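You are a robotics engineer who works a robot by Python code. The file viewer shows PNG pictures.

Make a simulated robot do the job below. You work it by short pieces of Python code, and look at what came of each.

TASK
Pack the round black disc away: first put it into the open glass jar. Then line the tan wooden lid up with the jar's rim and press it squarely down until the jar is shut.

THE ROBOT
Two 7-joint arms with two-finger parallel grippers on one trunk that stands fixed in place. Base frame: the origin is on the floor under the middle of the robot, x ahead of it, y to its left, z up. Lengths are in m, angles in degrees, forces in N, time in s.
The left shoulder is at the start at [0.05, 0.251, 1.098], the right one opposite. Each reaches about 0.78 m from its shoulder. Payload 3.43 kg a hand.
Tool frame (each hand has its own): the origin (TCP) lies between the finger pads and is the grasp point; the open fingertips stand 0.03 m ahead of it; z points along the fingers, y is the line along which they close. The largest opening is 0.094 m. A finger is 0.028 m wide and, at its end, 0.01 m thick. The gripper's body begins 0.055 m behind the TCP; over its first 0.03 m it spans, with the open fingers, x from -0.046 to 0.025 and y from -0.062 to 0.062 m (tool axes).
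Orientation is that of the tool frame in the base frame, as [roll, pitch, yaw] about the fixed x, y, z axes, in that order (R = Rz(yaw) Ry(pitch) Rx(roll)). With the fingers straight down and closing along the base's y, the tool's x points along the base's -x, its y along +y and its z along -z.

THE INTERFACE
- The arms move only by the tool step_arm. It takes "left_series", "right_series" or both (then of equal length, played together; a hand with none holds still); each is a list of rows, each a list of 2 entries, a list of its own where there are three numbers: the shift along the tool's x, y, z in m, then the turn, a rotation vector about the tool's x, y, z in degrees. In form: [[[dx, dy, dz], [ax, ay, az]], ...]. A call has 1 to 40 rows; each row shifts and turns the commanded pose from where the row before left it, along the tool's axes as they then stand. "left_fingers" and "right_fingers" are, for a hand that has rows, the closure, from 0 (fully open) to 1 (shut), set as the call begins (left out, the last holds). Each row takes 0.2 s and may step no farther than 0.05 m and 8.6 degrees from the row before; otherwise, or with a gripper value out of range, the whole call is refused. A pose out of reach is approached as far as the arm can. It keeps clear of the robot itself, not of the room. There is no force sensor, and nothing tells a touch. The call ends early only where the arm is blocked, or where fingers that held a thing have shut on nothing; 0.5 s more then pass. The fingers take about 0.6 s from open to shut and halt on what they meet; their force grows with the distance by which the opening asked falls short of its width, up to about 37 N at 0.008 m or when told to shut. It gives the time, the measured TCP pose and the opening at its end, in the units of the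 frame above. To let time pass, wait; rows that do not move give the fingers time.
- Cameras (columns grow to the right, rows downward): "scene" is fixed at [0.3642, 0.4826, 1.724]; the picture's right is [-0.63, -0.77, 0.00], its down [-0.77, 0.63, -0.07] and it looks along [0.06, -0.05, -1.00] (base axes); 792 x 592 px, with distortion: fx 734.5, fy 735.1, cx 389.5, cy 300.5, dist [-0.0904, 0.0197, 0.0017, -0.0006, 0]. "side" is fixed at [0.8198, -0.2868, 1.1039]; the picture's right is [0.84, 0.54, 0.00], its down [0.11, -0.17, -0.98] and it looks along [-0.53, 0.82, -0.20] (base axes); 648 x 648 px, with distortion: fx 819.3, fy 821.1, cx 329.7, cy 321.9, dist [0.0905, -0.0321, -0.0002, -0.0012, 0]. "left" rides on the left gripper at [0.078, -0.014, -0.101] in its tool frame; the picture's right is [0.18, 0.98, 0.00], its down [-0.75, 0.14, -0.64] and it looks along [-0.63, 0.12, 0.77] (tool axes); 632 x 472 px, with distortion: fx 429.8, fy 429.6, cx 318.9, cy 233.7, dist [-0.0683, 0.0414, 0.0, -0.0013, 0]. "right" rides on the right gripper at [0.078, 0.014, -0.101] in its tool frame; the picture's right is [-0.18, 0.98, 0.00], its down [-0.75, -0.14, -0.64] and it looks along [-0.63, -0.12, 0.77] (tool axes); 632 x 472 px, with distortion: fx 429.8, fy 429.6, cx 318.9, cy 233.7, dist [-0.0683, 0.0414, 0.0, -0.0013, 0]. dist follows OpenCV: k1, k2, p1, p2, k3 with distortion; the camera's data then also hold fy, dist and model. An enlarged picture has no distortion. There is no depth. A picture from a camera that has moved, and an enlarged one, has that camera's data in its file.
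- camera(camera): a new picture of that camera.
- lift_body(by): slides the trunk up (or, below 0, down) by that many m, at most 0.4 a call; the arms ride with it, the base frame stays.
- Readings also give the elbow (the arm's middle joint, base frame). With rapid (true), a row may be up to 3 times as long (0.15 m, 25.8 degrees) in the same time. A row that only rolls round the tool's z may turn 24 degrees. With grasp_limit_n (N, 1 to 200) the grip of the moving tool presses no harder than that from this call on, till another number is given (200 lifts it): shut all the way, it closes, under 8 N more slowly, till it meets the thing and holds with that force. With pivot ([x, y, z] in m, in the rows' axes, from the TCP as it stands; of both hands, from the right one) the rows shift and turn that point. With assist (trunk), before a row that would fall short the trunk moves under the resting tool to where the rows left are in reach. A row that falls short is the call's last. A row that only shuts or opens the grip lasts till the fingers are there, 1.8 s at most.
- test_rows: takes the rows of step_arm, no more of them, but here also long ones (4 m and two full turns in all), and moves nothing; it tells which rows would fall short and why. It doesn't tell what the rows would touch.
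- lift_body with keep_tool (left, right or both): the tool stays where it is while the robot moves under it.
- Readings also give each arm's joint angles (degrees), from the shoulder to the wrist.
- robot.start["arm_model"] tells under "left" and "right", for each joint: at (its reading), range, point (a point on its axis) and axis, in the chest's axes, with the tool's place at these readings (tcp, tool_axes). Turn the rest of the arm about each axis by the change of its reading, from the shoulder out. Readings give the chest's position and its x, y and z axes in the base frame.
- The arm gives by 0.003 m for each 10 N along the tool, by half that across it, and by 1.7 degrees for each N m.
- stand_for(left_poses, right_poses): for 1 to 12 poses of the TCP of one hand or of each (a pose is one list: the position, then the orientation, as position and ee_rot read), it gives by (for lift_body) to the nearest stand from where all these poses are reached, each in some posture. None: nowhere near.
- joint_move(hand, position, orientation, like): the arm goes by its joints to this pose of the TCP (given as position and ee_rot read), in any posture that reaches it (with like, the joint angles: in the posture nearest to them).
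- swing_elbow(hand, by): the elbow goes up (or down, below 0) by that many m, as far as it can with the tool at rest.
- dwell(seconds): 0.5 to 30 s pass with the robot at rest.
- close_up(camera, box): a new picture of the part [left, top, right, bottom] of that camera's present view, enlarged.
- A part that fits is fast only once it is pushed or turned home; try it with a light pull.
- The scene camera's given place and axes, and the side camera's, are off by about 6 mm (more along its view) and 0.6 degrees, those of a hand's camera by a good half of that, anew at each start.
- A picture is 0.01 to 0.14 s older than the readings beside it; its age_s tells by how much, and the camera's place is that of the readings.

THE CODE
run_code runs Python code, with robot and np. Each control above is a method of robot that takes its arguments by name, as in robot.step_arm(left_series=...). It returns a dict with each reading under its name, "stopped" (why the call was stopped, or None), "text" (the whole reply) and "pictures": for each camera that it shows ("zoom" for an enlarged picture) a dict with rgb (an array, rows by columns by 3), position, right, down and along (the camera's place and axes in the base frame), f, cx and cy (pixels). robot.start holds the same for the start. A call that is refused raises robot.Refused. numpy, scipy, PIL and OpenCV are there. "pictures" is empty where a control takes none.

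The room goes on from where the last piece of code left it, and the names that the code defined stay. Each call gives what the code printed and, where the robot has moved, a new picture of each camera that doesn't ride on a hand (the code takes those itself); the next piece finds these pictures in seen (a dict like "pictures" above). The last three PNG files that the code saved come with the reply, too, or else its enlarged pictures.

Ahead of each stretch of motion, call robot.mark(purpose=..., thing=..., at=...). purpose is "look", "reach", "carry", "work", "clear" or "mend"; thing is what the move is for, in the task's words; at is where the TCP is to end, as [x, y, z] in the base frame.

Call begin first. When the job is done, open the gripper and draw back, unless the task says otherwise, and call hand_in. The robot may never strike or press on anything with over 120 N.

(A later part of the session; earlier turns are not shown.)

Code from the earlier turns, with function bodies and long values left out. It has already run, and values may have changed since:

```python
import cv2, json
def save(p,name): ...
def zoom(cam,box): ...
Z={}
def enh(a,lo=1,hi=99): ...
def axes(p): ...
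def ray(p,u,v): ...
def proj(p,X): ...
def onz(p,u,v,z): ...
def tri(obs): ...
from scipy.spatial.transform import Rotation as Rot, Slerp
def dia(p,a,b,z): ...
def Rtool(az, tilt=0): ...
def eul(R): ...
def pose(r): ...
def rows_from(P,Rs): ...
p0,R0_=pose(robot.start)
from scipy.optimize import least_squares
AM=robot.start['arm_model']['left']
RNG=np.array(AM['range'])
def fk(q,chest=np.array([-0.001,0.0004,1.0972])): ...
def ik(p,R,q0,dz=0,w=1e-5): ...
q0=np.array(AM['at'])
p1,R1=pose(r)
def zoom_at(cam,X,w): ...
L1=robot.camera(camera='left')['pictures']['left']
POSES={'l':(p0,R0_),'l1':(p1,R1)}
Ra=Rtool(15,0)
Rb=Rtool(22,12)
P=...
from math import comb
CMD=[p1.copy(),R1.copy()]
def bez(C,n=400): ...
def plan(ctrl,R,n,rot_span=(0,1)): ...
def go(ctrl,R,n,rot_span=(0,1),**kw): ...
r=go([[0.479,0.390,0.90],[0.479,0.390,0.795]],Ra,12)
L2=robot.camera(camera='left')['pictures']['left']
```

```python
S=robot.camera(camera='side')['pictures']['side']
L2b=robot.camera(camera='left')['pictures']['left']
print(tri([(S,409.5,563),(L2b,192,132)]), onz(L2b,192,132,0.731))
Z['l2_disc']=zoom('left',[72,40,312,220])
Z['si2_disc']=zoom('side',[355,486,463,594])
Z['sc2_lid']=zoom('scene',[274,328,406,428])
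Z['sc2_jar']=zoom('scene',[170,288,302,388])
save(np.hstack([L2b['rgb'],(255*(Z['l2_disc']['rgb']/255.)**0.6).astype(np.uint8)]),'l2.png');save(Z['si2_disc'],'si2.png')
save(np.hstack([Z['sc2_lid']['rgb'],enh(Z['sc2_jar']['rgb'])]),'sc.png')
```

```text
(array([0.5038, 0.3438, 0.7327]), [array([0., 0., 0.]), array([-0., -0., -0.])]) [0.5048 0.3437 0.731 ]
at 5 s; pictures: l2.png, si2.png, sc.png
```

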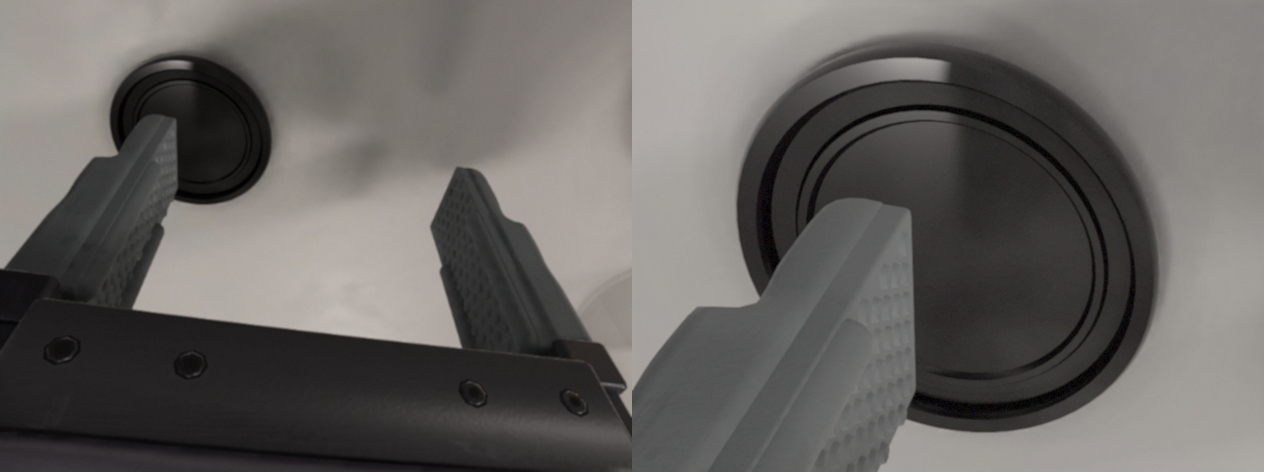

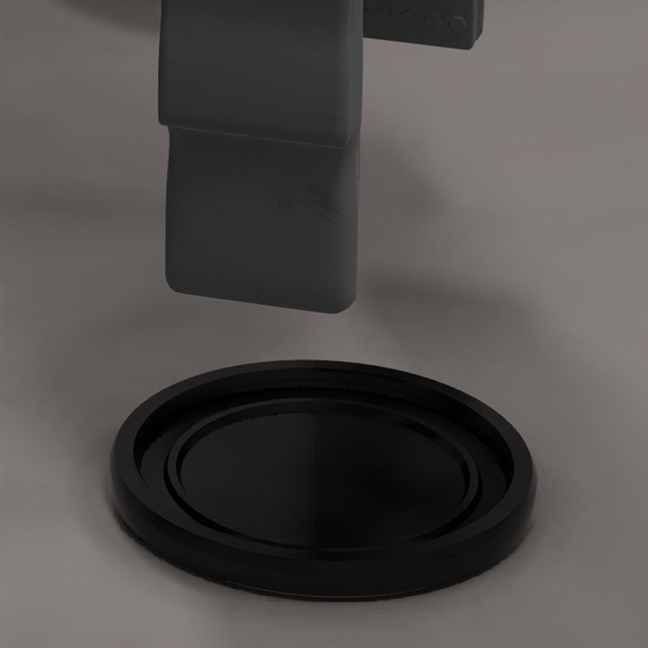

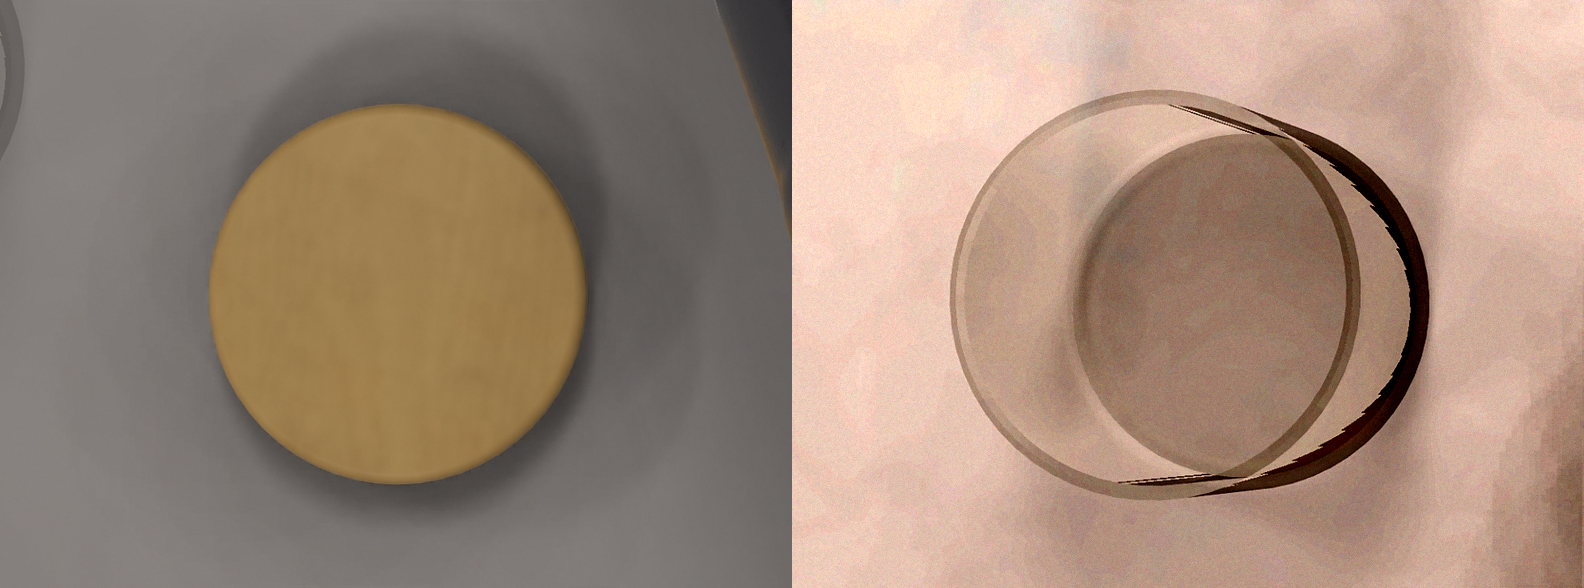

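```python
from scipy.ndimage import gaussian_filter, map_coordinates
PRI=dict(zt=(0.725,.02),dh=(0.0065,.003),dr=(0.0327,.002),dri=(0.029,.002),dAx=(0.479,.02),dAy=(0.39,.02),dBx=(0.504,.02),dBy=(0.344,.02),
 lx=(0.379,.02),ly=(0.549,.02),lr=(0.0428,.002),lh=(0.023,.004),lb=(0.011,.004),lpr=(0.038,.002),jx=(0.5,.02),jy=(0.618,.02),jr=(0.0427,.002),jri=(0.0397,.002),jh=(0.105,.01),fw=(0.0135,.002),fz=(0.03,.0005),fy=(0.0,.0007))
for c,s,a in (('sc',.006,.6),('si',.006,.6),('l',.003,.35)):
    for k in 'xyz': PRI[c+'t'+k]=(0,s);PRI[c+'r'+k]=(0,a)
X={k:v[0] for k,v in PRI.items()}
def ctype(n): return 'sc' if n.startswith('sc') else 'si' if n.startswith('si') else 'l'
def corr(p,c,X):
    A=axes(p);q=dict(p)
    q['position']=np.array(p['position'])+A.T@np.array([X[c+'t'+k] for k in 'xyz'])
    A2=Rot.from_rotvec([X[c+'r'+k] for k in 'xyz'],degrees=True).as_matrix()@A
    q['right'],q['down'],q['along']=A2;return q
def cam(n,X_=None): return corr(Z[n],ctype(n),X if X_ is None else X_)
def circ(name,X):
    zt=X['zt']
    return {'dAi':(X['dAx'],X['dAy'],zt+X['dh'],X['dri']),'dAo':(X['dAx'],X['dAy'],zt+X['dh']-.0005,X['dr']-.0002),'dAb':(X['dAx'],X['dAy'],zt+.0003,X['dr']-.0002),
     'dBi':(X['dBx'],X['dBy'],zt+X['dh'],X['dri']),'dBo':(X['dBx'],X['dBy'],zt+X['dh']-.0005,X['dr']-.0002),'dBb':(X['dBx'],X['dBy'],zt+.0003,X['dr']-.0002),
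     'lt':(X['lx'],X['ly'],zt+X['lh'],X['lr']),'lb':(X['lx'],X['ly'],zt+X['lb'],X['lr']),'lp':(X['lx'],X['ly'],zt,X['lpr']),
     'jo':(X['jx'],X['jy'],zt+X['jh'],X['jr']),'ji':(X['jx'],X['jy'],zt+X['jh'],X['jri']),'jb':(X['jx'],X['jy'],zt+.001,X['jr'])}[name]
TH=np.linspace(0,2*np.pi,181)
def cpts(c): return np.c_[c[0]+c[3]*np.cos(TH),c[1]+c[3]*np.sin(TH),np.full_like(TH,c[2])]
def cdist(uv,pts):
    m=(uv[1:]+uv[:-1])/2;t=np.diff(uv,axis=0);t/=np.linalg.norm(t,axis=1)[:,None]
    i=np.argmin(((pts[:,None]-m[None])**2).sum(2),1);d=pts-m[i]
    return d[:,0]*t[i,1]-d[:,1]*t[i,0]
OBS=[('sc_disc','dAo',[(251.5,294),(531.5,294),(391.5,154),(391.5,434)]),('sc_disc','dAi',[(266,294),(517,294),(391.5,168),(391.5,419)]),
('si_disc','dAi',[(148,308),(504,316),(320,235),(325,393)]),('si_disc','dAo',[(318,226)]),('si_disc','dAb',[(330,437)]),
('si2_disc','dBi',[(133,455),(514,463),(320,369),(325,551)]),('si2_disc','dBo',[(318,360)]),('si2_disc','dBb',[(325,596)]),
('l_disc','dAo',[(306,370),(169,247),(458,240)]),('l_disc','dAb',[(320,109)]),
('l1_disc','dAo',[(298,387),(144,260),(465,250)]),('l1_disc','dAb',[(310,114)]),
('l2_disc','dBo',[(355,432),(105,205),(526,278)]),
('sc_lid','lt',[(209,294),(587,294),(398,103.5),(398,484.5)]),
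('si_lid','lt',[(315,195),(111,278),(536,288)]),('si_lid','lb',[(325,415)]),('si_lid','lp',[(325,454)]),
('l_lid','lt',[(268,415),(501,205)]),('l_lid','lb',[(345,57.5),(115,268)]),
('l1_lid','lt',[(256,408),(499.5,205)]),('l1_lid','lb',[(340,68),(107,265)]),
('sc_jar','jo',[(158,295),(568,295),(363,89.5),(363,500)]),('sc_jar','ji',[(173,295),(554,295),(363,104),(363,485)]),('sc_jar','jb',[(637,305)]),
('si_jar','jo',[(129,80),(531,106),(305,35.5),(350,147)]),('si_jar','jb',[(340,611)]),
]
POSES['r']=(np.array(robot.start['right_position']),Rot.from_euler('xyz',robot.start['right_ee_rot'],degrees=True).as_matrix())
# finger corners: picture, pose, sign x, sign y, opening, pixel
FOBS=[('l_f1','l',1,-1,.0942,(382,75)),('l_f1','l',-1,-1,.0942,(388,359)),('l_f2','l',1,1,.0942,(220,69)),('l_f2','l',-1,1,.0942,(115.5,302)),
('si_f','l',1,1,.0942,(341,342)),('si_f','l',-1,1,.0942,(412,342.5)),('si_f','r',1,1,.094,(84,612)),('si_f','r',-1,1,.094,(177,618.5)),('si2','l2',-1,1,.0942,(452,244))]
EXTRA=[]
def resid(X,verbose=False):
    out=[np.array([(X[k]-v[0])/v[1] for k,v in PRI.items()])]
    for n,cn,pts in OBS:
        p=cam(n,X);c=circ(cn,X);dist=np.linalg.norm(np.array(c[:3])-Z[n]['position'])
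        d=cdist(proj(p,cpts(c)),np.array(pts,float));sig=np.hypot(1.0,0.0003*p['f']/dist)
        out.append(d/sig)
        if verbose: print(n,cn,d.round(1))
    for n,ps,sx,sy,w,uv in FOBS:
        p=cam(n,X);t,R=POSES[ps];W=t+R@np.array([sx*X['fw'],sy*(w/2+X['fy']),X['fz']])
        d=proj(p,W)[0]-uv;sig=np.hypot(1.5,0.0005*p['f']/np.linalg.norm(t-Z[n]['position']));out.append(d/sig)
        if verbose: print(n,ps,sx,sy,d.round(1))
    for f in EXTRA: out.append(f(X,verbose))
    return np.concatenate(out)
def solve(verbose=True):
    global X
    K=list(PRI);sc=np.array([PRI[k][1] for k in K]);x0=np.array([X.get(k,PRI[k][0]) for k in K])
    s=least_squares(lambda y:resid(dict(zip(K,x0+y*sc))),np.zeros(len(K)),diff_step=None,loss='soft_l1',f_scale=2)
    X=dict(zip(K,x0+s.x*sc));sd=np.sqrt(np.diag(np.linalg.inv(s.jac.T@s.jac)))*sc
    if verbose: resid(X,True)
    print('cost',s.cost);print('; '.join(f'{k} {X[k]:.4f}±{e:.4f}' for k,e in zip(K,sd)))
solve()
for n,ps in (('l_f1','l'),('l1_disc','l1'),('l2_disc','l2')):
    t,R=POSES[ps];print(R.T@(Z[n]['position']-t),R.T@Z[n]['along'])
```

```text
sc_disc dAo [-0.4 -0.2 -1.2 -1.8]
sc_disc dAi [ 0.1  0.3 -0.7 -1.1]
si_disc dAi [0.2 0.9 2.5 1.1]
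si_disc dAo [-0.8]
si_disc dAb [-1.3]
si2_disc dBi [-0.4 -1.   0.7  0. ]
si2_disc dBo [-1.7]
si2_disc dBb [-0.4]
l_disc dAo [ 2.5 -0.8  1.3]
l_disc dAb [-1.2]
l1_disc dAo [-2.5  1.8 -0.2]
l1_disc dAb [2.5]
l2_disc dBo [1.1 0.7 1. ]
sc_lid lt [ 0.2 -0.4 -1.  -0.6]
si_lid lt [-2.8 -2.1 -1.9]
si_lid lb [-1.4]
si_lid lp [-0.2]
l_lid lt [0.8 1.3]
l_lid lb [-0.5  1. ]
l1_lid lt [-0.9  1. ]
l1_lid lb [0.7 3. ]
sc_jar jo [ 0.3  0.3 -0.3 -0.2]
sc_jar ji [ 0.7 -0.3 -0.4  0.1]
sc_jar jb [1.1]
si_jar jo [-0.7 -0.3 -1.3 -0.9]
si_jar jb [1.1]
l_f1 l 1 -1 [-0.2  3.2]
l_f1 l -1 -1 [ 2.4 -4. ]
l_f2 l 1 1 [ 3.1 -1.4]
l_f2 l -1 1 [0.  3.2]
si_f l 1 1 [-1.2 -1.1]
si_f l -1 1 [-1.4 -1.6]
si_f r 1 1 [0.3 0.9]
si_f r -1 1 [0.8 1.5]
si2 l2 -1 1 [0.2 1.2]
cost 18.269476038847777
zt 0.7313±0.0008; dh 0.0057±0.0003; dr 0.0325±0.0001; dri 0.0291±0.0001; dAx 0.4754±0.0006; dAy 0.3868±0.0006; dBx 0.5017±0.0005; dBy 0.3451±0.0004; lx 0.3760±0.0006; ly 0.5427±0.0008; lr 0.0422±0.0001; lh 0.0231±0.0005; lb 0.0098±0.0005; lpr 0.0384±0.0010; jx 0.4960±0.0007; jy 0.6120±0.0009; jr 0.0423±0.0002; jri 0.0393±0.0002; jh 0.1034±0.0005; fw 0.0139±0.0003; fz 0.0300±0.0005; fy 0.0004±0.0004; sctx -0.0015±0.0036; scrx -0.1422±0.2631; scty 0.0016±0.0045; scry -0.6765±0.2093; sctz 0.0006±0.0021; scrz 0.4854±0.1756; sitx 0.0000±0.0018; sirx -0.1415±0.0984; sity -0.0013±0.0014; siry -0.0234±0.1302; sitz 0.0041±0.0015; sirz -0.1369±0.0873; ltx 0.0017±0.0004; lrx -0.0703±0.0806; lty -0.0025±0.0005; lry 0.1124±0.0999; ltz -0.0007±0.0010; lrz 0.0945±0.1301
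[ 0.0775 -0.0144 -0.099 ] [-0.6305  0.1178  0.7673]
[ 0.078  -0.0154 -0.1004] [-0.6308  0.1187  0.7668]
[ 0.0778 -0.015  -0.0999] [-0.6312  0.1188  0.7664]
at 5 s; pictures: none, as the robot has not moved
```

```python
robot.mark(purpose='reach',thing='round black disc',at=[0.5015,0.345,0.763])
print(robot.test_rows(left_series=rows_from([CMD[0],np.array([0.501,0.345,0.79]),np.array([0.501,0.345,0.758])],[Ra]*3))['text'])
r=go([[0.501,0.3448,0.797],[0.501,0.3448,0.774]],Ra,5)
POSES['l3']=pose(r)
L3=robot.camera(camera='left')['pictures']['left']
Z['l3_disc']=zoom_at('left',[0.5017,0.345,0.735],300)
Z['si3']=zoom_at('side',[0.5017,0.345,0.738],108)
def gam(p,g=0.6): return (255*(p['rgb']/255.)**g).astype(np.uint8)
save(L3,'l3.png');save(gam(Z['l3_disc']),'l3z.png');save(gam(Z['si3']),'si3.png')
```

```text
every row is in reach
t 5.9 stopped None pos [0.501  0.3425 0.7727] err [ 0.     -0.0023 -0.0013] rot err [-0.03  0.1   0.1 ] grip 0.0942 q [-59.0, 142.1, 30.3, 83.9, -56.5, 57.8, -141.9] chest [0.0, 0.0004, 0.9981]
at 6 s; pictures: scene, side, l3.png, l3z.png, si3.png
```

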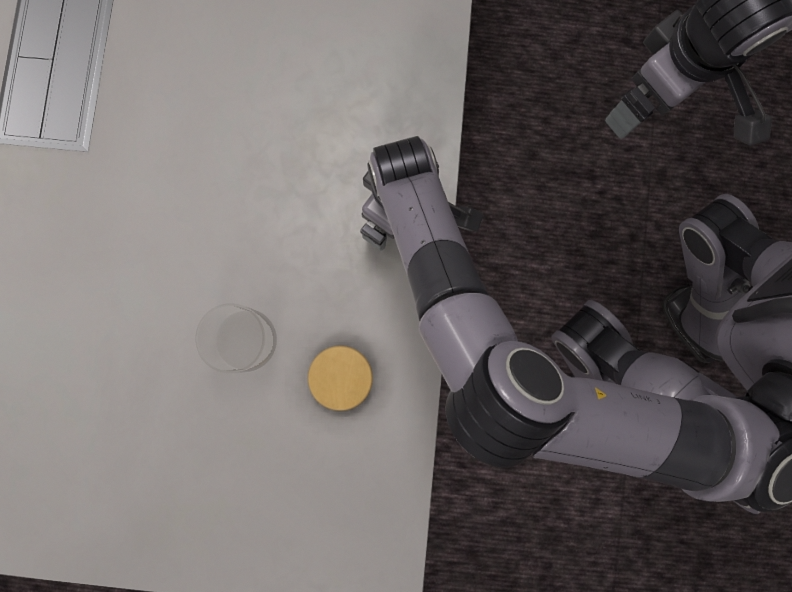

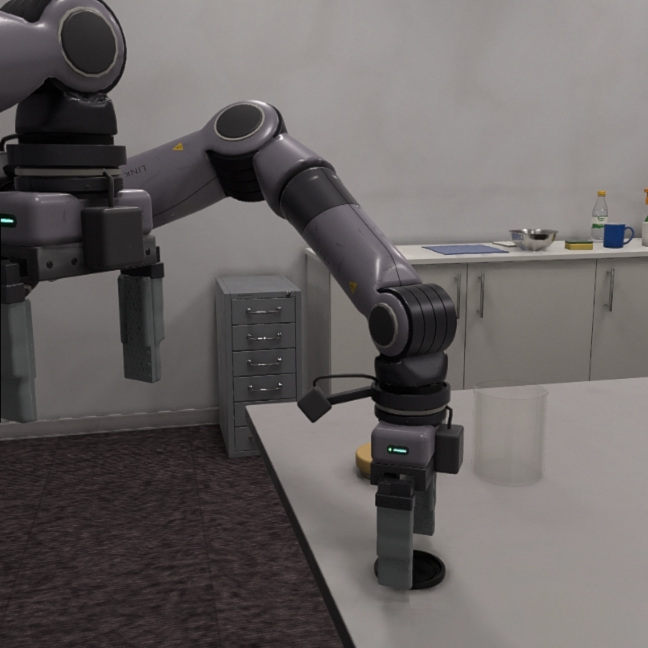

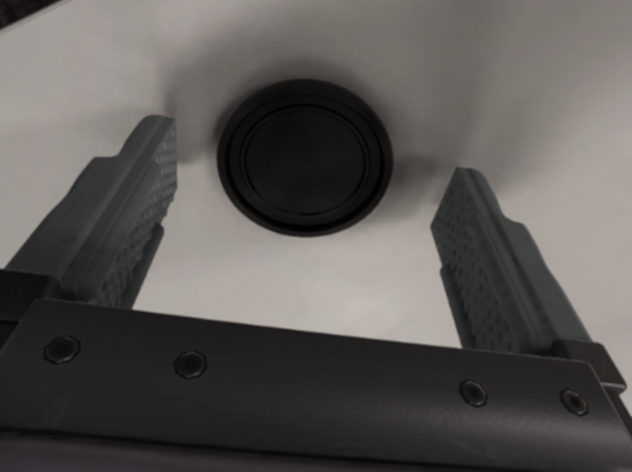

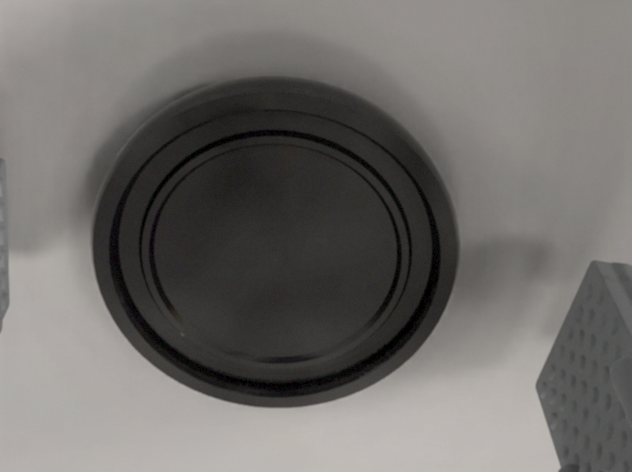

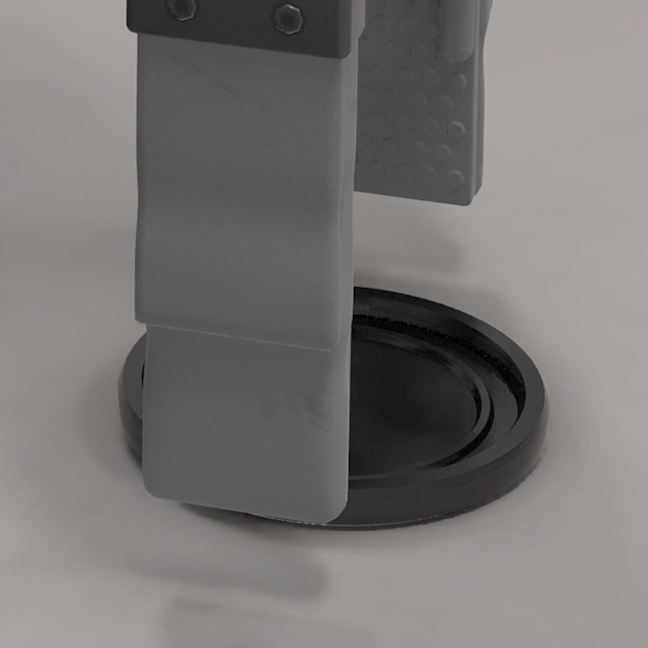

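```python
MNT=np.array([0.078,-0.014,-0.101]);MAX=axes(Z['l_f1'])@POSES['l'][1]   # camera axes in tool frame (rows)
for n,ps in (('l_f1','l'),('l1_disc','l1'),('l2_disc','l2'),('l3_disc','l3')):
    t,R=POSES[ps];print(ps,t,Z[n]['position']-R@MNT)
def addpose(ps,pic=None):
    if pic is not None:
        t,R=POSES[ps];POSES[ps]=((t+pic['position']-R@MNT)/2,R)
    for k in 'xyz': PRI['p'+ps+k]=(0,0.0006);X.setdefault('p'+ps+k,0)
def tp(ps,X):
    t,R=POSES[ps];return t+np.array([X['p'+ps+k] for k in 'xyz']),R
for n,ps in (('l_f1','l'),('l1_disc','l1'),('l2_disc','l2'),('l3_disc','l3')): addpose(ps,Z[n])
addpose('r')
def cam(n,X_=None):
    X_=X if X_ is None else X_;c=ctype(n);p=Z[n]
    if c=='l':
        t,R=tp(n.split('_')[0],X_);p=dict(p);p['position']=t+R@MNT;p['right'],p['down'],p['along']=MAX@R.T
    return corr(p,c,X_)
def resid(X,verbose=False):
    out=[np.array([(X[k]-v[0])/v[1] for k,v in PRI.items()])];C={}
    for n,cn,pts in OBS:
        if n not in C: C[n]=cam(n,X)
        p=C[n];W=cn(X) if callable(cn) else cpts(circ(cn,X));dist=np.linalg.norm(W.mean(0)-Z[n]['position'])
        d=cdist(proj(p,W),np.array(pts,float));sig=np.hypot(1.0,0.0002*p['f']/dist)
        out.append(d/sig)
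        if verbose: print(n,cn if isinstance(cn,str) else '',d.round(1))
    for n,ps,sx,sy,w,uv in FOBS:
        if n not in C: C[n]=cam(n,X)
        p=C[n];t,R=tp(ps,X);W=t+R@np.array([sx*X['fw'],sy*(w/2+X['fy']),X['fz']])
        d=proj(p,W)[0]-uv;sig=np.hypot(1.5,0.0003*p['f']/np.linalg.norm(t-Z[n]['position']));out.append(d/sig)
        if verbose: print(n,ps,sx,sy,d.round(1))
    for f in EXTRA: out.append(f(X,verbose))
    return np.concatenate(out)
OBS+=[('l3_disc','dBo',[(92.5,245),(459,250),(278,407)]),('l3_disc','dBi',[(278,396),(110,250),(440.5,250)]),('l3_disc','dBb',[(275,77)])]
FOBS+=[('si3','l3',-1,1,.0942,(470,206))]
solve(False)
t,R=tp('l3',X);print('tcp',t,'disc-tcp',np.array([X['dBx'],X['dBy'],X['zt']])-t)
```

```text
l [0.2753 0.2947 1.1326] [0.2758 0.2943 1.1306]
l1 [0.2764 0.2955 1.0339] [0.2764 0.2941 1.0333]
l2 [0.4801 0.3905 0.7941] [0.4806 0.3896 0.793 ]
l3 [0.501  0.3425 0.7727] [0.5026 0.3429 0.7726]
cost 40.272589061807764
zt 0.7314±0.0008; dh 0.0057±0.0002; dr 0.0326±0.0001; dri 0.0290±0.0001; dAx 0.4767±0.0007; dAy 0.3852±0.0009; dBx 0.5028±0.0007; dBy 0.3436±0.0008; lx 0.3774±0.0007; ly 0.5415±0.0011; lr 0.0423±0.0001; lh 0.0228±0.0005; lb 0.0095±0.0004; lpr 0.0389±0.0009; jx 0.4976±0.0008; jy 0.6106±0.0012; jr 0.0423±0.0001; jri 0.0393±0.0002; jh 0.1030±0.0004; fw 0.0140±0.0002; fz 0.0300±0.0005; fy 0.0010±0.0003; sctx -0.0011±0.0033; scrx -0.2463±0.2512; scty 0.0015±0.0044; scry -0.6726±0.1856; sctz 0.0003±0.0021; scrz 0.3639±0.1801; sitx -0.0009±0.0021; sirx -0.1150±0.1029; sity -0.0011±0.0015; siry -0.1310±0.1550; sitz 0.0038±0.0016; sirz -0.1828±0.1078; ltx 0.0022±0.0005; lrx 0.0659±0.1080; lty -0.0032±0.0005; lry 0.3941±0.1421; ltz -0.0014±0.0008; lrz 0.1455±0.1334; plx 0.0004±0.0005; ply 0.0003±0.0005; plz 0.0001±0.0005; pl1x -0.0001±0.0004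; pl1y -0.0006±0.0005; pl1z -0.0000±0.0005; pl2x 0.0009±0.0006; pl2y -0.0009±0.0007; pl2z 0.0005±0.0005; pl3x -0.0010±0.0006; pl3y 0.0035±0.0008; pl3z -0.0005±0.0005; prx -0.0002±0.0006; pry -0.0002±0.0006; prz -0.0001±0.0005
tcp [0.5008 0.3462 0.7722] disc-tcp [ 0.002  -0.0026 -0.0408]
at 6 s; pictures: none, as the robot has not moved
```

```python
def overlay(n,curves,pts=None,g=0.6,e=False):
    im=(enh(Z[n]['rgb']) if e else gam(Z[n],g)).copy();p=cam(n)
    for c in curves:
        W=cpts(circ(c,X)) if isinstance(c,str) else c
        for u,v in proj(p,W)[::2]:
            if abs(u)<5000 and abs(v)<5000: cv2.circle(im,(int(round(u)),int(round(v))),0,(255,0,0),-1)
    if pts is not None:
        for u,v in proj(p,pts): cv2.circle(im,(int(round(u)),int(round(v))),2,(0,255,0),-1)
    return im
print(onz(cam('si2_disc'),514,463,.737),onz(cam('si3'),525,392,.737),onz(cam('si2_disc'),325,596,.7317),onz(cam('si3'),340,527,.7317))
save(np.hstack([overlay('si2_disc',['dBi','dBb']),overlay('si3',['dBi','dBb'])]),'o.png')
```

```text
[0.5284 0.3576 0.737 ] [0.5321 0.3513 0.737 ] [0.5179 0.3152 0.7317] [0.5222 0.3095 0.7317]
at 6 s; pictures: o.png
```

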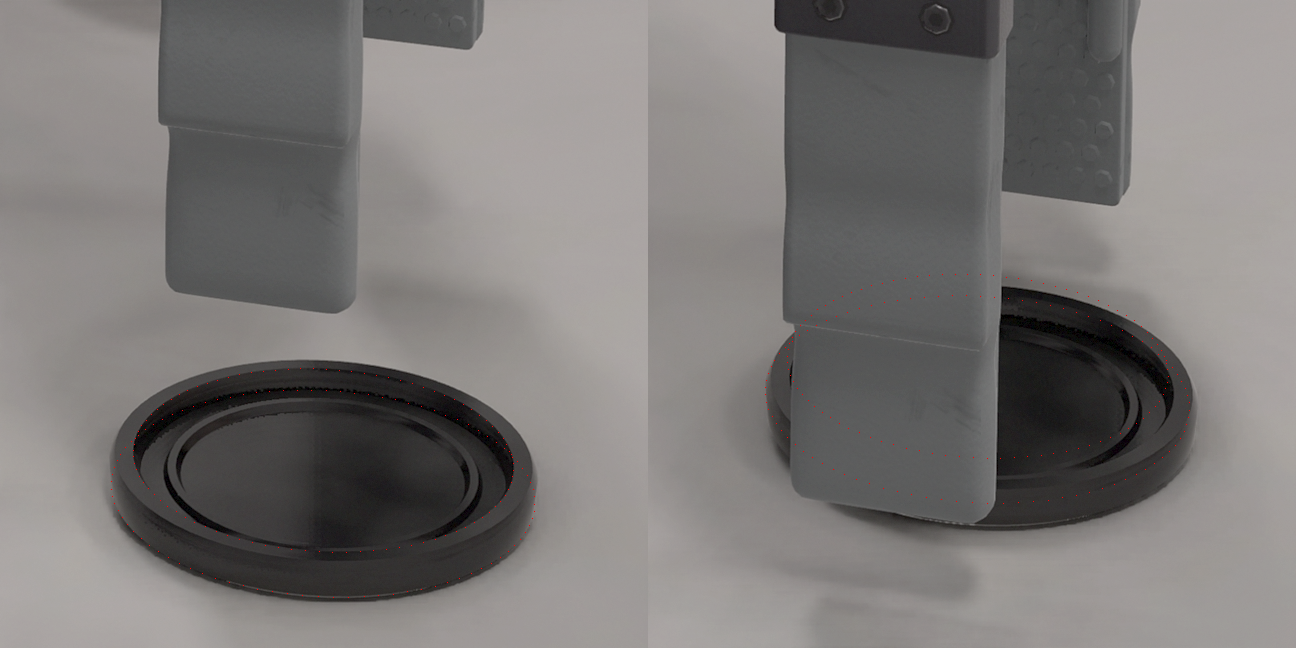

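```python
OBS=[o for o in OBS if o[0] not in ('si2_disc','l2_disc')]
OBS+=[('si3','dBi',[(525,392),(365,477.5)]),('si3','dBb',[(360,526.5)]),('si3','dBo',[(360,287)])]
solve(True)
t,R=tp('l3',X);print('tcp',t,'disc-tcp',np.array([X['dBx'],X['dBy'],X['zt']])-t)
Z['si3b']=zoom_at('side',[0.5017,0.345,0.738],108)
print(robot.camera(camera='side')['text'])
save(np.hstack([overlay('si3',['dBi','dBb']),overlay('si3b',['dBi','dBb'])]),'o.png')
```

```text
sc_disc dAo [-0.5 -0.3 -1.1 -2.1]
sc_disc dAi [-0.1  0.1 -0.7 -1.5]
si_disc dAi [0.3 0.4 2.7 1.3]
si_disc dAo [-0.5]
si_disc dAb [0.1]
l_disc dAo [ 0.8 -0.3  0.5]
l_disc dAb [1.]
l1_disc dAo [0.3 0.4 0.8]
l1_disc dAb [0.2]
sc_lid lt [ 0.5 -0.4 -1.1 -0.2]
si_lid lt [-2.4 -1.6 -1.9]
si_lid lb [-1.1]
si_lid lp [-0.2]
l_lid lt [0.3 0.5]
l_lid lb [-0.1  1.4]
l1_lid lt [-0.2  1.2]
l1_lid lb [0.1 2.5]
sc_jar jo [ 0.2  0.4 -0.3 -0.3]
sc_jar ji [ 0.5 -0.2 -0.3  0. ]
sc_jar jb [1.]
si_jar jo [-0.6 -0.1 -0.8 -0.6]
si_jar jb [0.3]
l3_disc dBo [ 0.2 -0.1  0.7]
l3_disc dBi [ 0.7 -0.8 -0.2]
l3_disc dBb [0.6]
si3 dBi [-0.4  1.2]
si3 dBb [-1.2]
si3 dBo [-0.6]
l_f1 l 1 -1 [-0.3  2.5]
l_f1 l -1 -1 [ 1.8 -5.9]
l_f2 l 1 1 [ 0.5 -1.7]
l_f2 l -1 1 [-2.   1.9]
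si_f l 1 1 [-0.7  0.1]
si_f l -1 1 [-0.4 -0.4]
si_f r 1 1 [-0.3 -0.2]
si_f r -1 1 [0.8 0.4]
si2 l2 -1 1 [-0.1 -0.1]
si3 l3 -1 1 [ 0.8 -0.9]
cost 18.730242882335116
zt 0.7300±0.0008; dh 0.0059±0.0002; dr 0.0325±0.0001; dri 0.0291±0.0001; dAx 0.4752±0.0006; dAy 0.3873±0.0007; dBx 0.5047±0.0005; dBy 0.3403±0.0006; lx 0.3759±0.0007; ly 0.5437±0.0009; lr 0.0424±0.0001; lh 0.0229±0.0005; lb 0.0096±0.0004; lpr 0.0388±0.0009; jx 0.4964±0.0008; jy 0.6128±0.0011; jr 0.0424±0.0001; jri 0.0394±0.0002; jh 0.1033±0.0004; fw 0.0139±0.0002; fz 0.0300±0.0005; fy 0.0007±0.0003; sctx -0.0020±0.0032; scrx -0.1226±0.2521; scty 0.0019±0.0044; scry -0.6838±0.1860; sctz 0.0002±0.0022; scrz 0.3534±0.1769; sitx -0.0013±0.0021; sirx -0.0382±0.1040; sity -0.0021±0.0015; siry -0.1380±0.1527; sitz 0.0045±0.0014; sirz -0.2126±0.0954; ltx 0.0011±0.0004; lrx -0.1327±0.1037; lty -0.0030±0.0005; lry 0.0423±0.1201; ltz -0.0001±0.0009; lrz 0.1184±0.1311; plx 0.0005±0.0005; ply 0.0003±0.0005; plz -0.0000±0.0005; pl1x -0.0004±0.0004; pl1y -0.0003±0.0004; pl1z -0.0001±0.0005; pl2x 0.0000±0.0005; pl2y -0.0000±0.0006; pl2z -0.0000±0.0005; pl3x 0.0001±0.0005; pl3y 0.0001±0.0005; pl3z 0.0001±0.0005; prx -0.0002±0.0006; pry -0.0001±0.0006; prz 0.0001±0.0005
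tcp [0.5018 0.3428 0.7727] disc-tcp [ 0.0028 -0.0025 -0.0428]
taken
at 6 s; pictures: o.png
```

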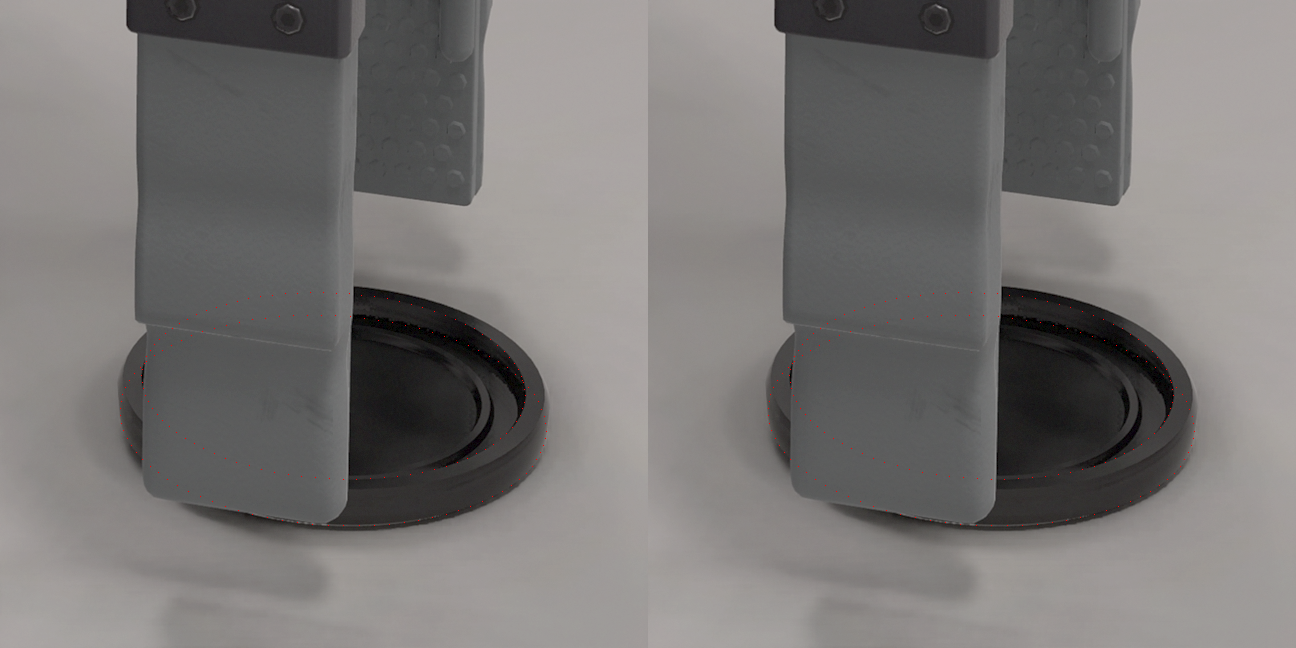

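```python
robot.mark(purpose='reach',thing='round black disc',at=[0.5047,0.3403,0.761])
tgt=CMD[0]+np.array([0.0028,-0.0025,-0.0116])
r=go([tgt],Ra,3,left_fingers=0.1)
r=go([tgt+1e-9],Ra,1,left_fingers=1.0,grasp_limit_n=15)
POSES['l4']=pose(r)
Z['l4_disc']=zoom_at('left',[0.5047,0.3403,0.735],330)
Z['si4']=zoom_at('side',[0.5017,0.345,0.738],108)
save(gam(Z['l4_disc']),'l4z.png');save(gam(Z['si4']),'si4.png')
```

```text
t 6.8 stopped None pos [0.5036 0.3424 0.7616] err [-0.0002  0.0001 -0.0008] rot err [-0.03  0.1   0.1 ] grip 0.0849 q [-60.8, 142.8, 30.5, 83.0, -56.7, 56.6, -141.9] chest [-0.0001, 0.0004, 0.9981]
t 8.3 stopped None pos [0.5037 0.3423 0.7616] err [-0.0001 -0.     -0.0008] rot err [-0.  -0.   0.1] grip 0.0646 q [-60.8, 142.8, 30.5, 83.0, -56.6, 56.6, -141.9] chest [-0.0001, 0.0004, 0.9981]
at 8 s; pictures: scene, side, l4z.png, si4.png
```

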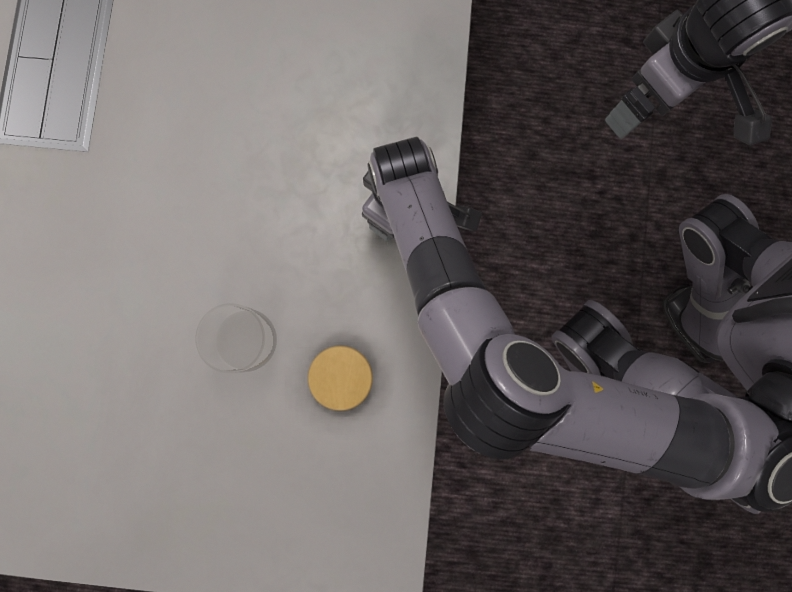

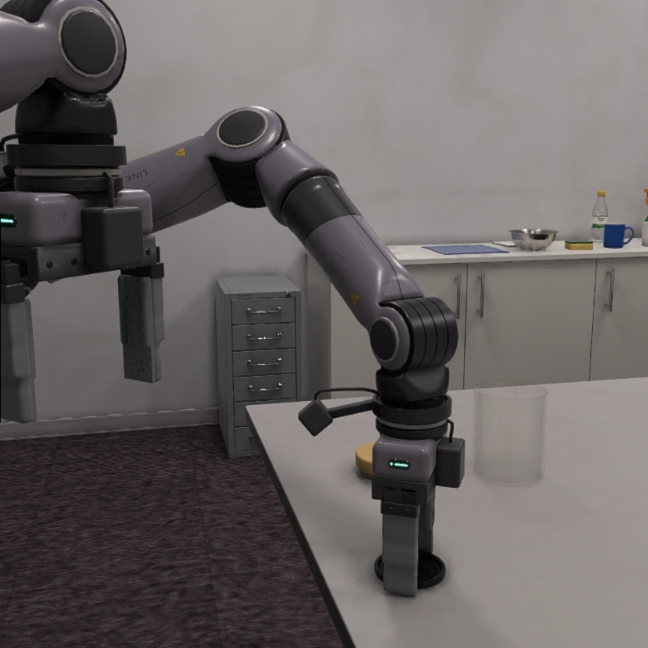

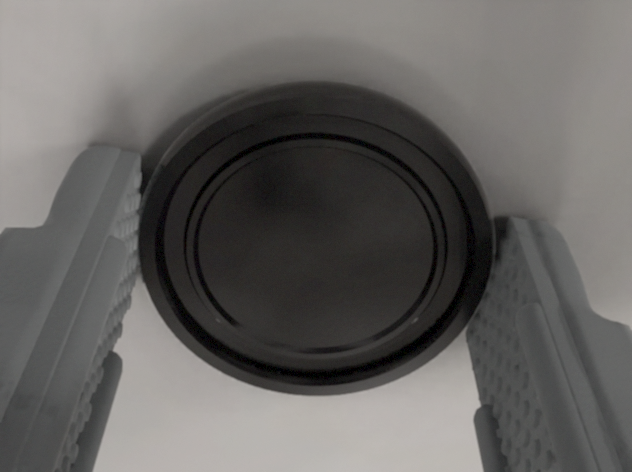

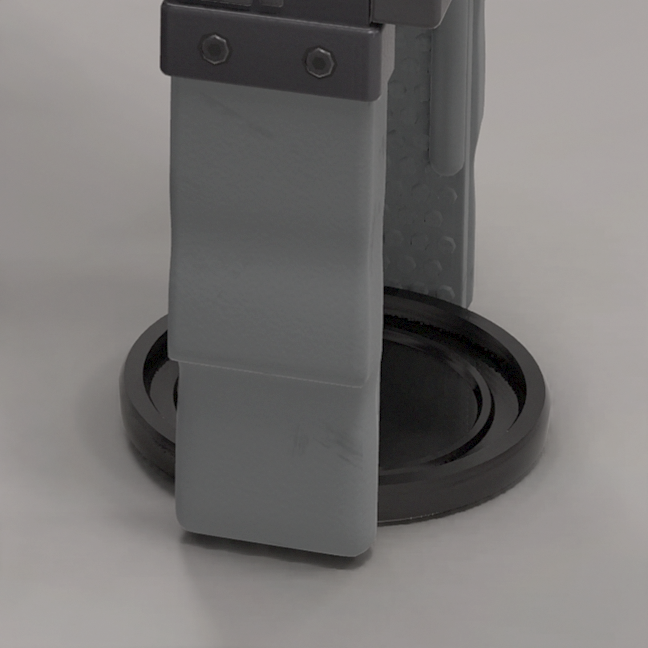

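```python
J=np.array([X['jx'],X['jy'],X['zt']+X['jh']])
Rb=Rtool(22,11)
dT=np.array([0,0,0.0285])
hover=J+[0,0,0.026]-Rb@dT; rel=J+[0,0,0.0065]-Rb@dT
ctrl=[[0.503,0.343,0.90],[0.493,0.52,0.925],hover]
P,Rs=plan(ctrl,Rb,14,(0.1,0.9))
for p,R in zip(P,Rs):
    d=p+R@dT-J;print(p,round(np.hypot(*d[:2]),3),round(d[2],3))
t=robot.test_rows(left_series=rows_from(P+[rel],Rs+[Rb]))['text'];print(t)
if 'every row' in t:
    robot.mark(purpose='carry',thing='round black disc',at=rel.tolist())
    r=go(ctrl,Rb,14,(0.1,0.9))
    POSES['l5']=pose(r)
    Z['l5_jar']=zoom_at('left',J,330)
    Z['l5_full']=robot.camera(camera='left')['pictures']['left']
    Z['si5']=zoom_at('side',J,108)
    addpose('l5',Z['l5_jar'])
    save(np.hstack([Z['l5_full']['rgb'],overlay('l5_jar',['jo','ji','jb'],g=1)]),'l5z.png');save(overlay('si5',['jo','ji']),'si5.png')
```

```text
[0.5038 0.3423 0.7624] 0.271 -0.099
[0.5038 0.3424 0.7675] 0.27 -0.094
[0.5036 0.3436 0.7815] 0.269 -0.08
[0.5032 0.3483 0.8027] 0.265 -0.059
[0.5025 0.3595 0.8281] 0.253 -0.034
[0.5013 0.3794 0.8534] 0.233 -0.008
[0.4997 0.4075 0.8747] 0.205 0.013
[0.498 0.441 0.89 ] 0.171 0.028
[0.4962 0.4766 0.8991] 0.135 0.038
[0.4947 0.5117 0.9029] 0.1 0.041
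[0.4934 0.544  0.9023] 0.067 0.041
[0.4924 0.5716 0.8987] 0.039 0.037
[0.4918 0.5927 0.8936] 0.018 0.032
[0.4914 0.6061 0.8891] 0.005 0.028
[0.4913 0.6108 0.8872] 0.0 0.026
every row is in reach
t 11.4 stopped None pos [0.4903 0.6104 0.8856] err [-0.001  -0.0004 -0.0016] rot err [ 0.16  0.39 -0.14] grip 0.0646 q [-53.1, 119.2, 40.1, 54.2, -68.2, 76.5, -172.8] chest [0.0, 0.0004, 0.9979]
at 11 s; pictures: scene, side, l5z.png, si5.png
```

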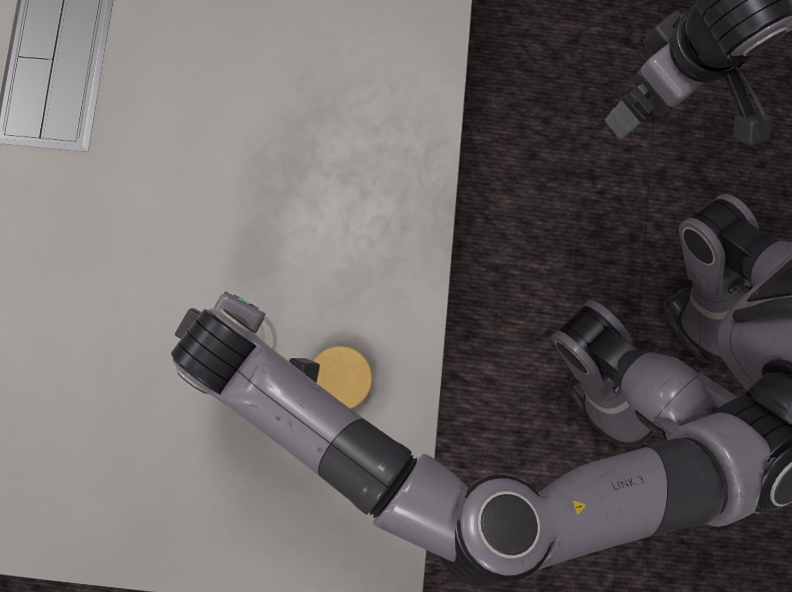

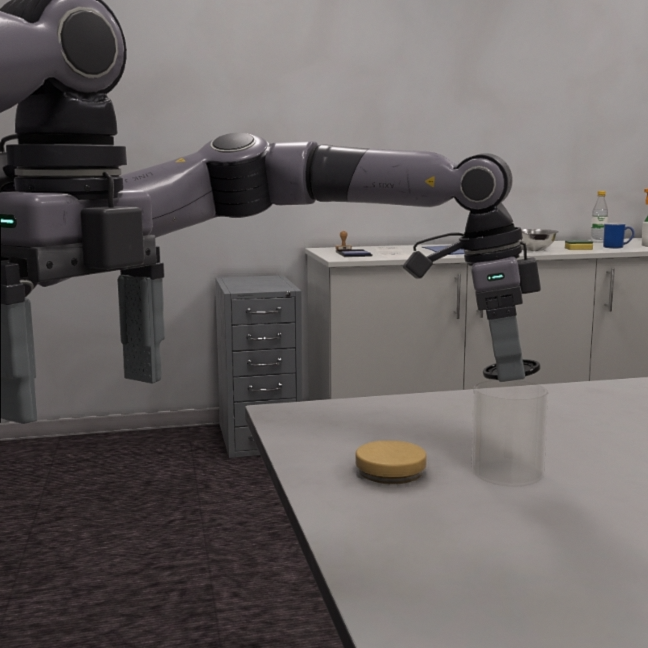

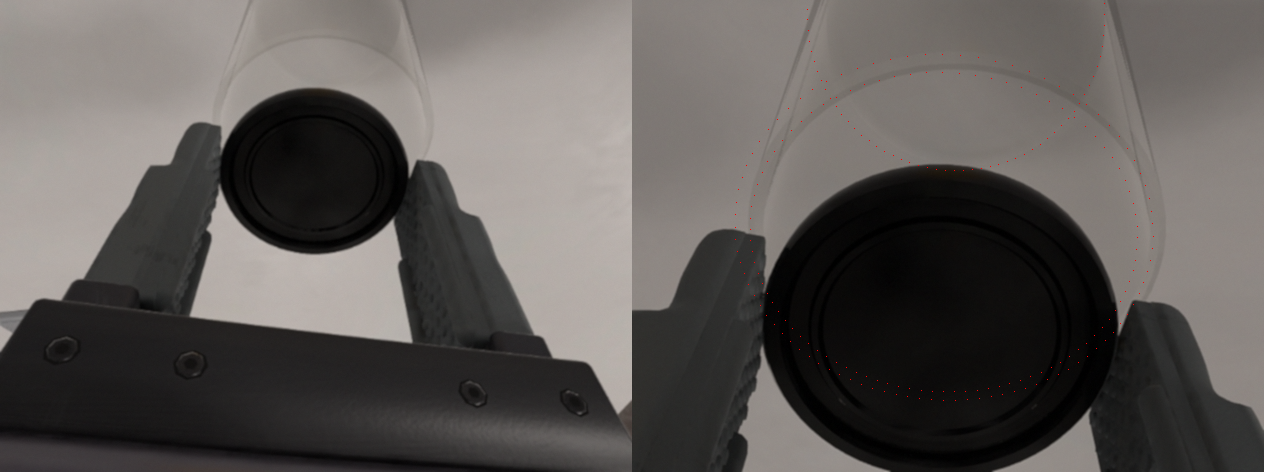

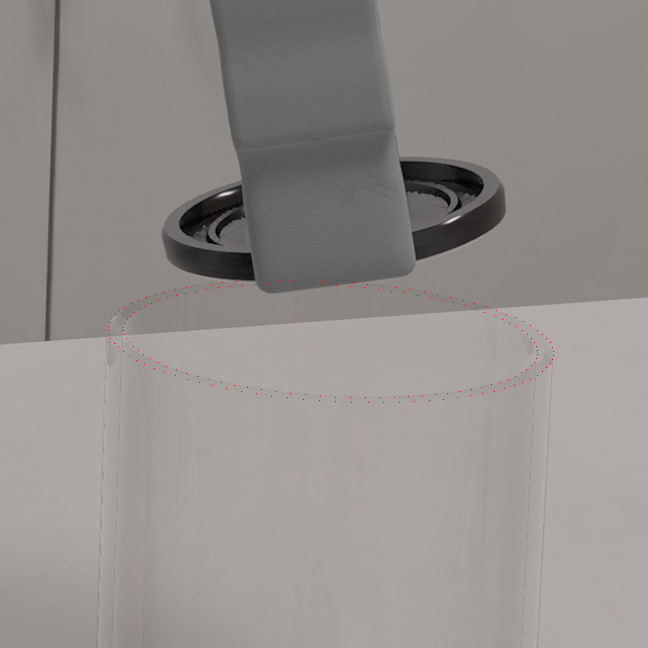

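```python
def enh2(p,lo,hi,s=2):
    g=gaussian_filter(p['rgb'].astype(float).mean(2),0.7);im=np.clip((g-lo)/(hi-lo)*255,0,255).astype(np.uint8)
    return cv2.resize(im,None,fx=s,fy=s,interpolation=cv2.INTER_CUBIC)
save(enh2(Z['l5_jar'],95,150),'a.png')
Z['l5_top']=zoom('left',[190,0,460,202]);save(enh2(Z['l5_top'],95,160),'b.png')
```

```text
at 11 s; pictures: a.png, b.png
```

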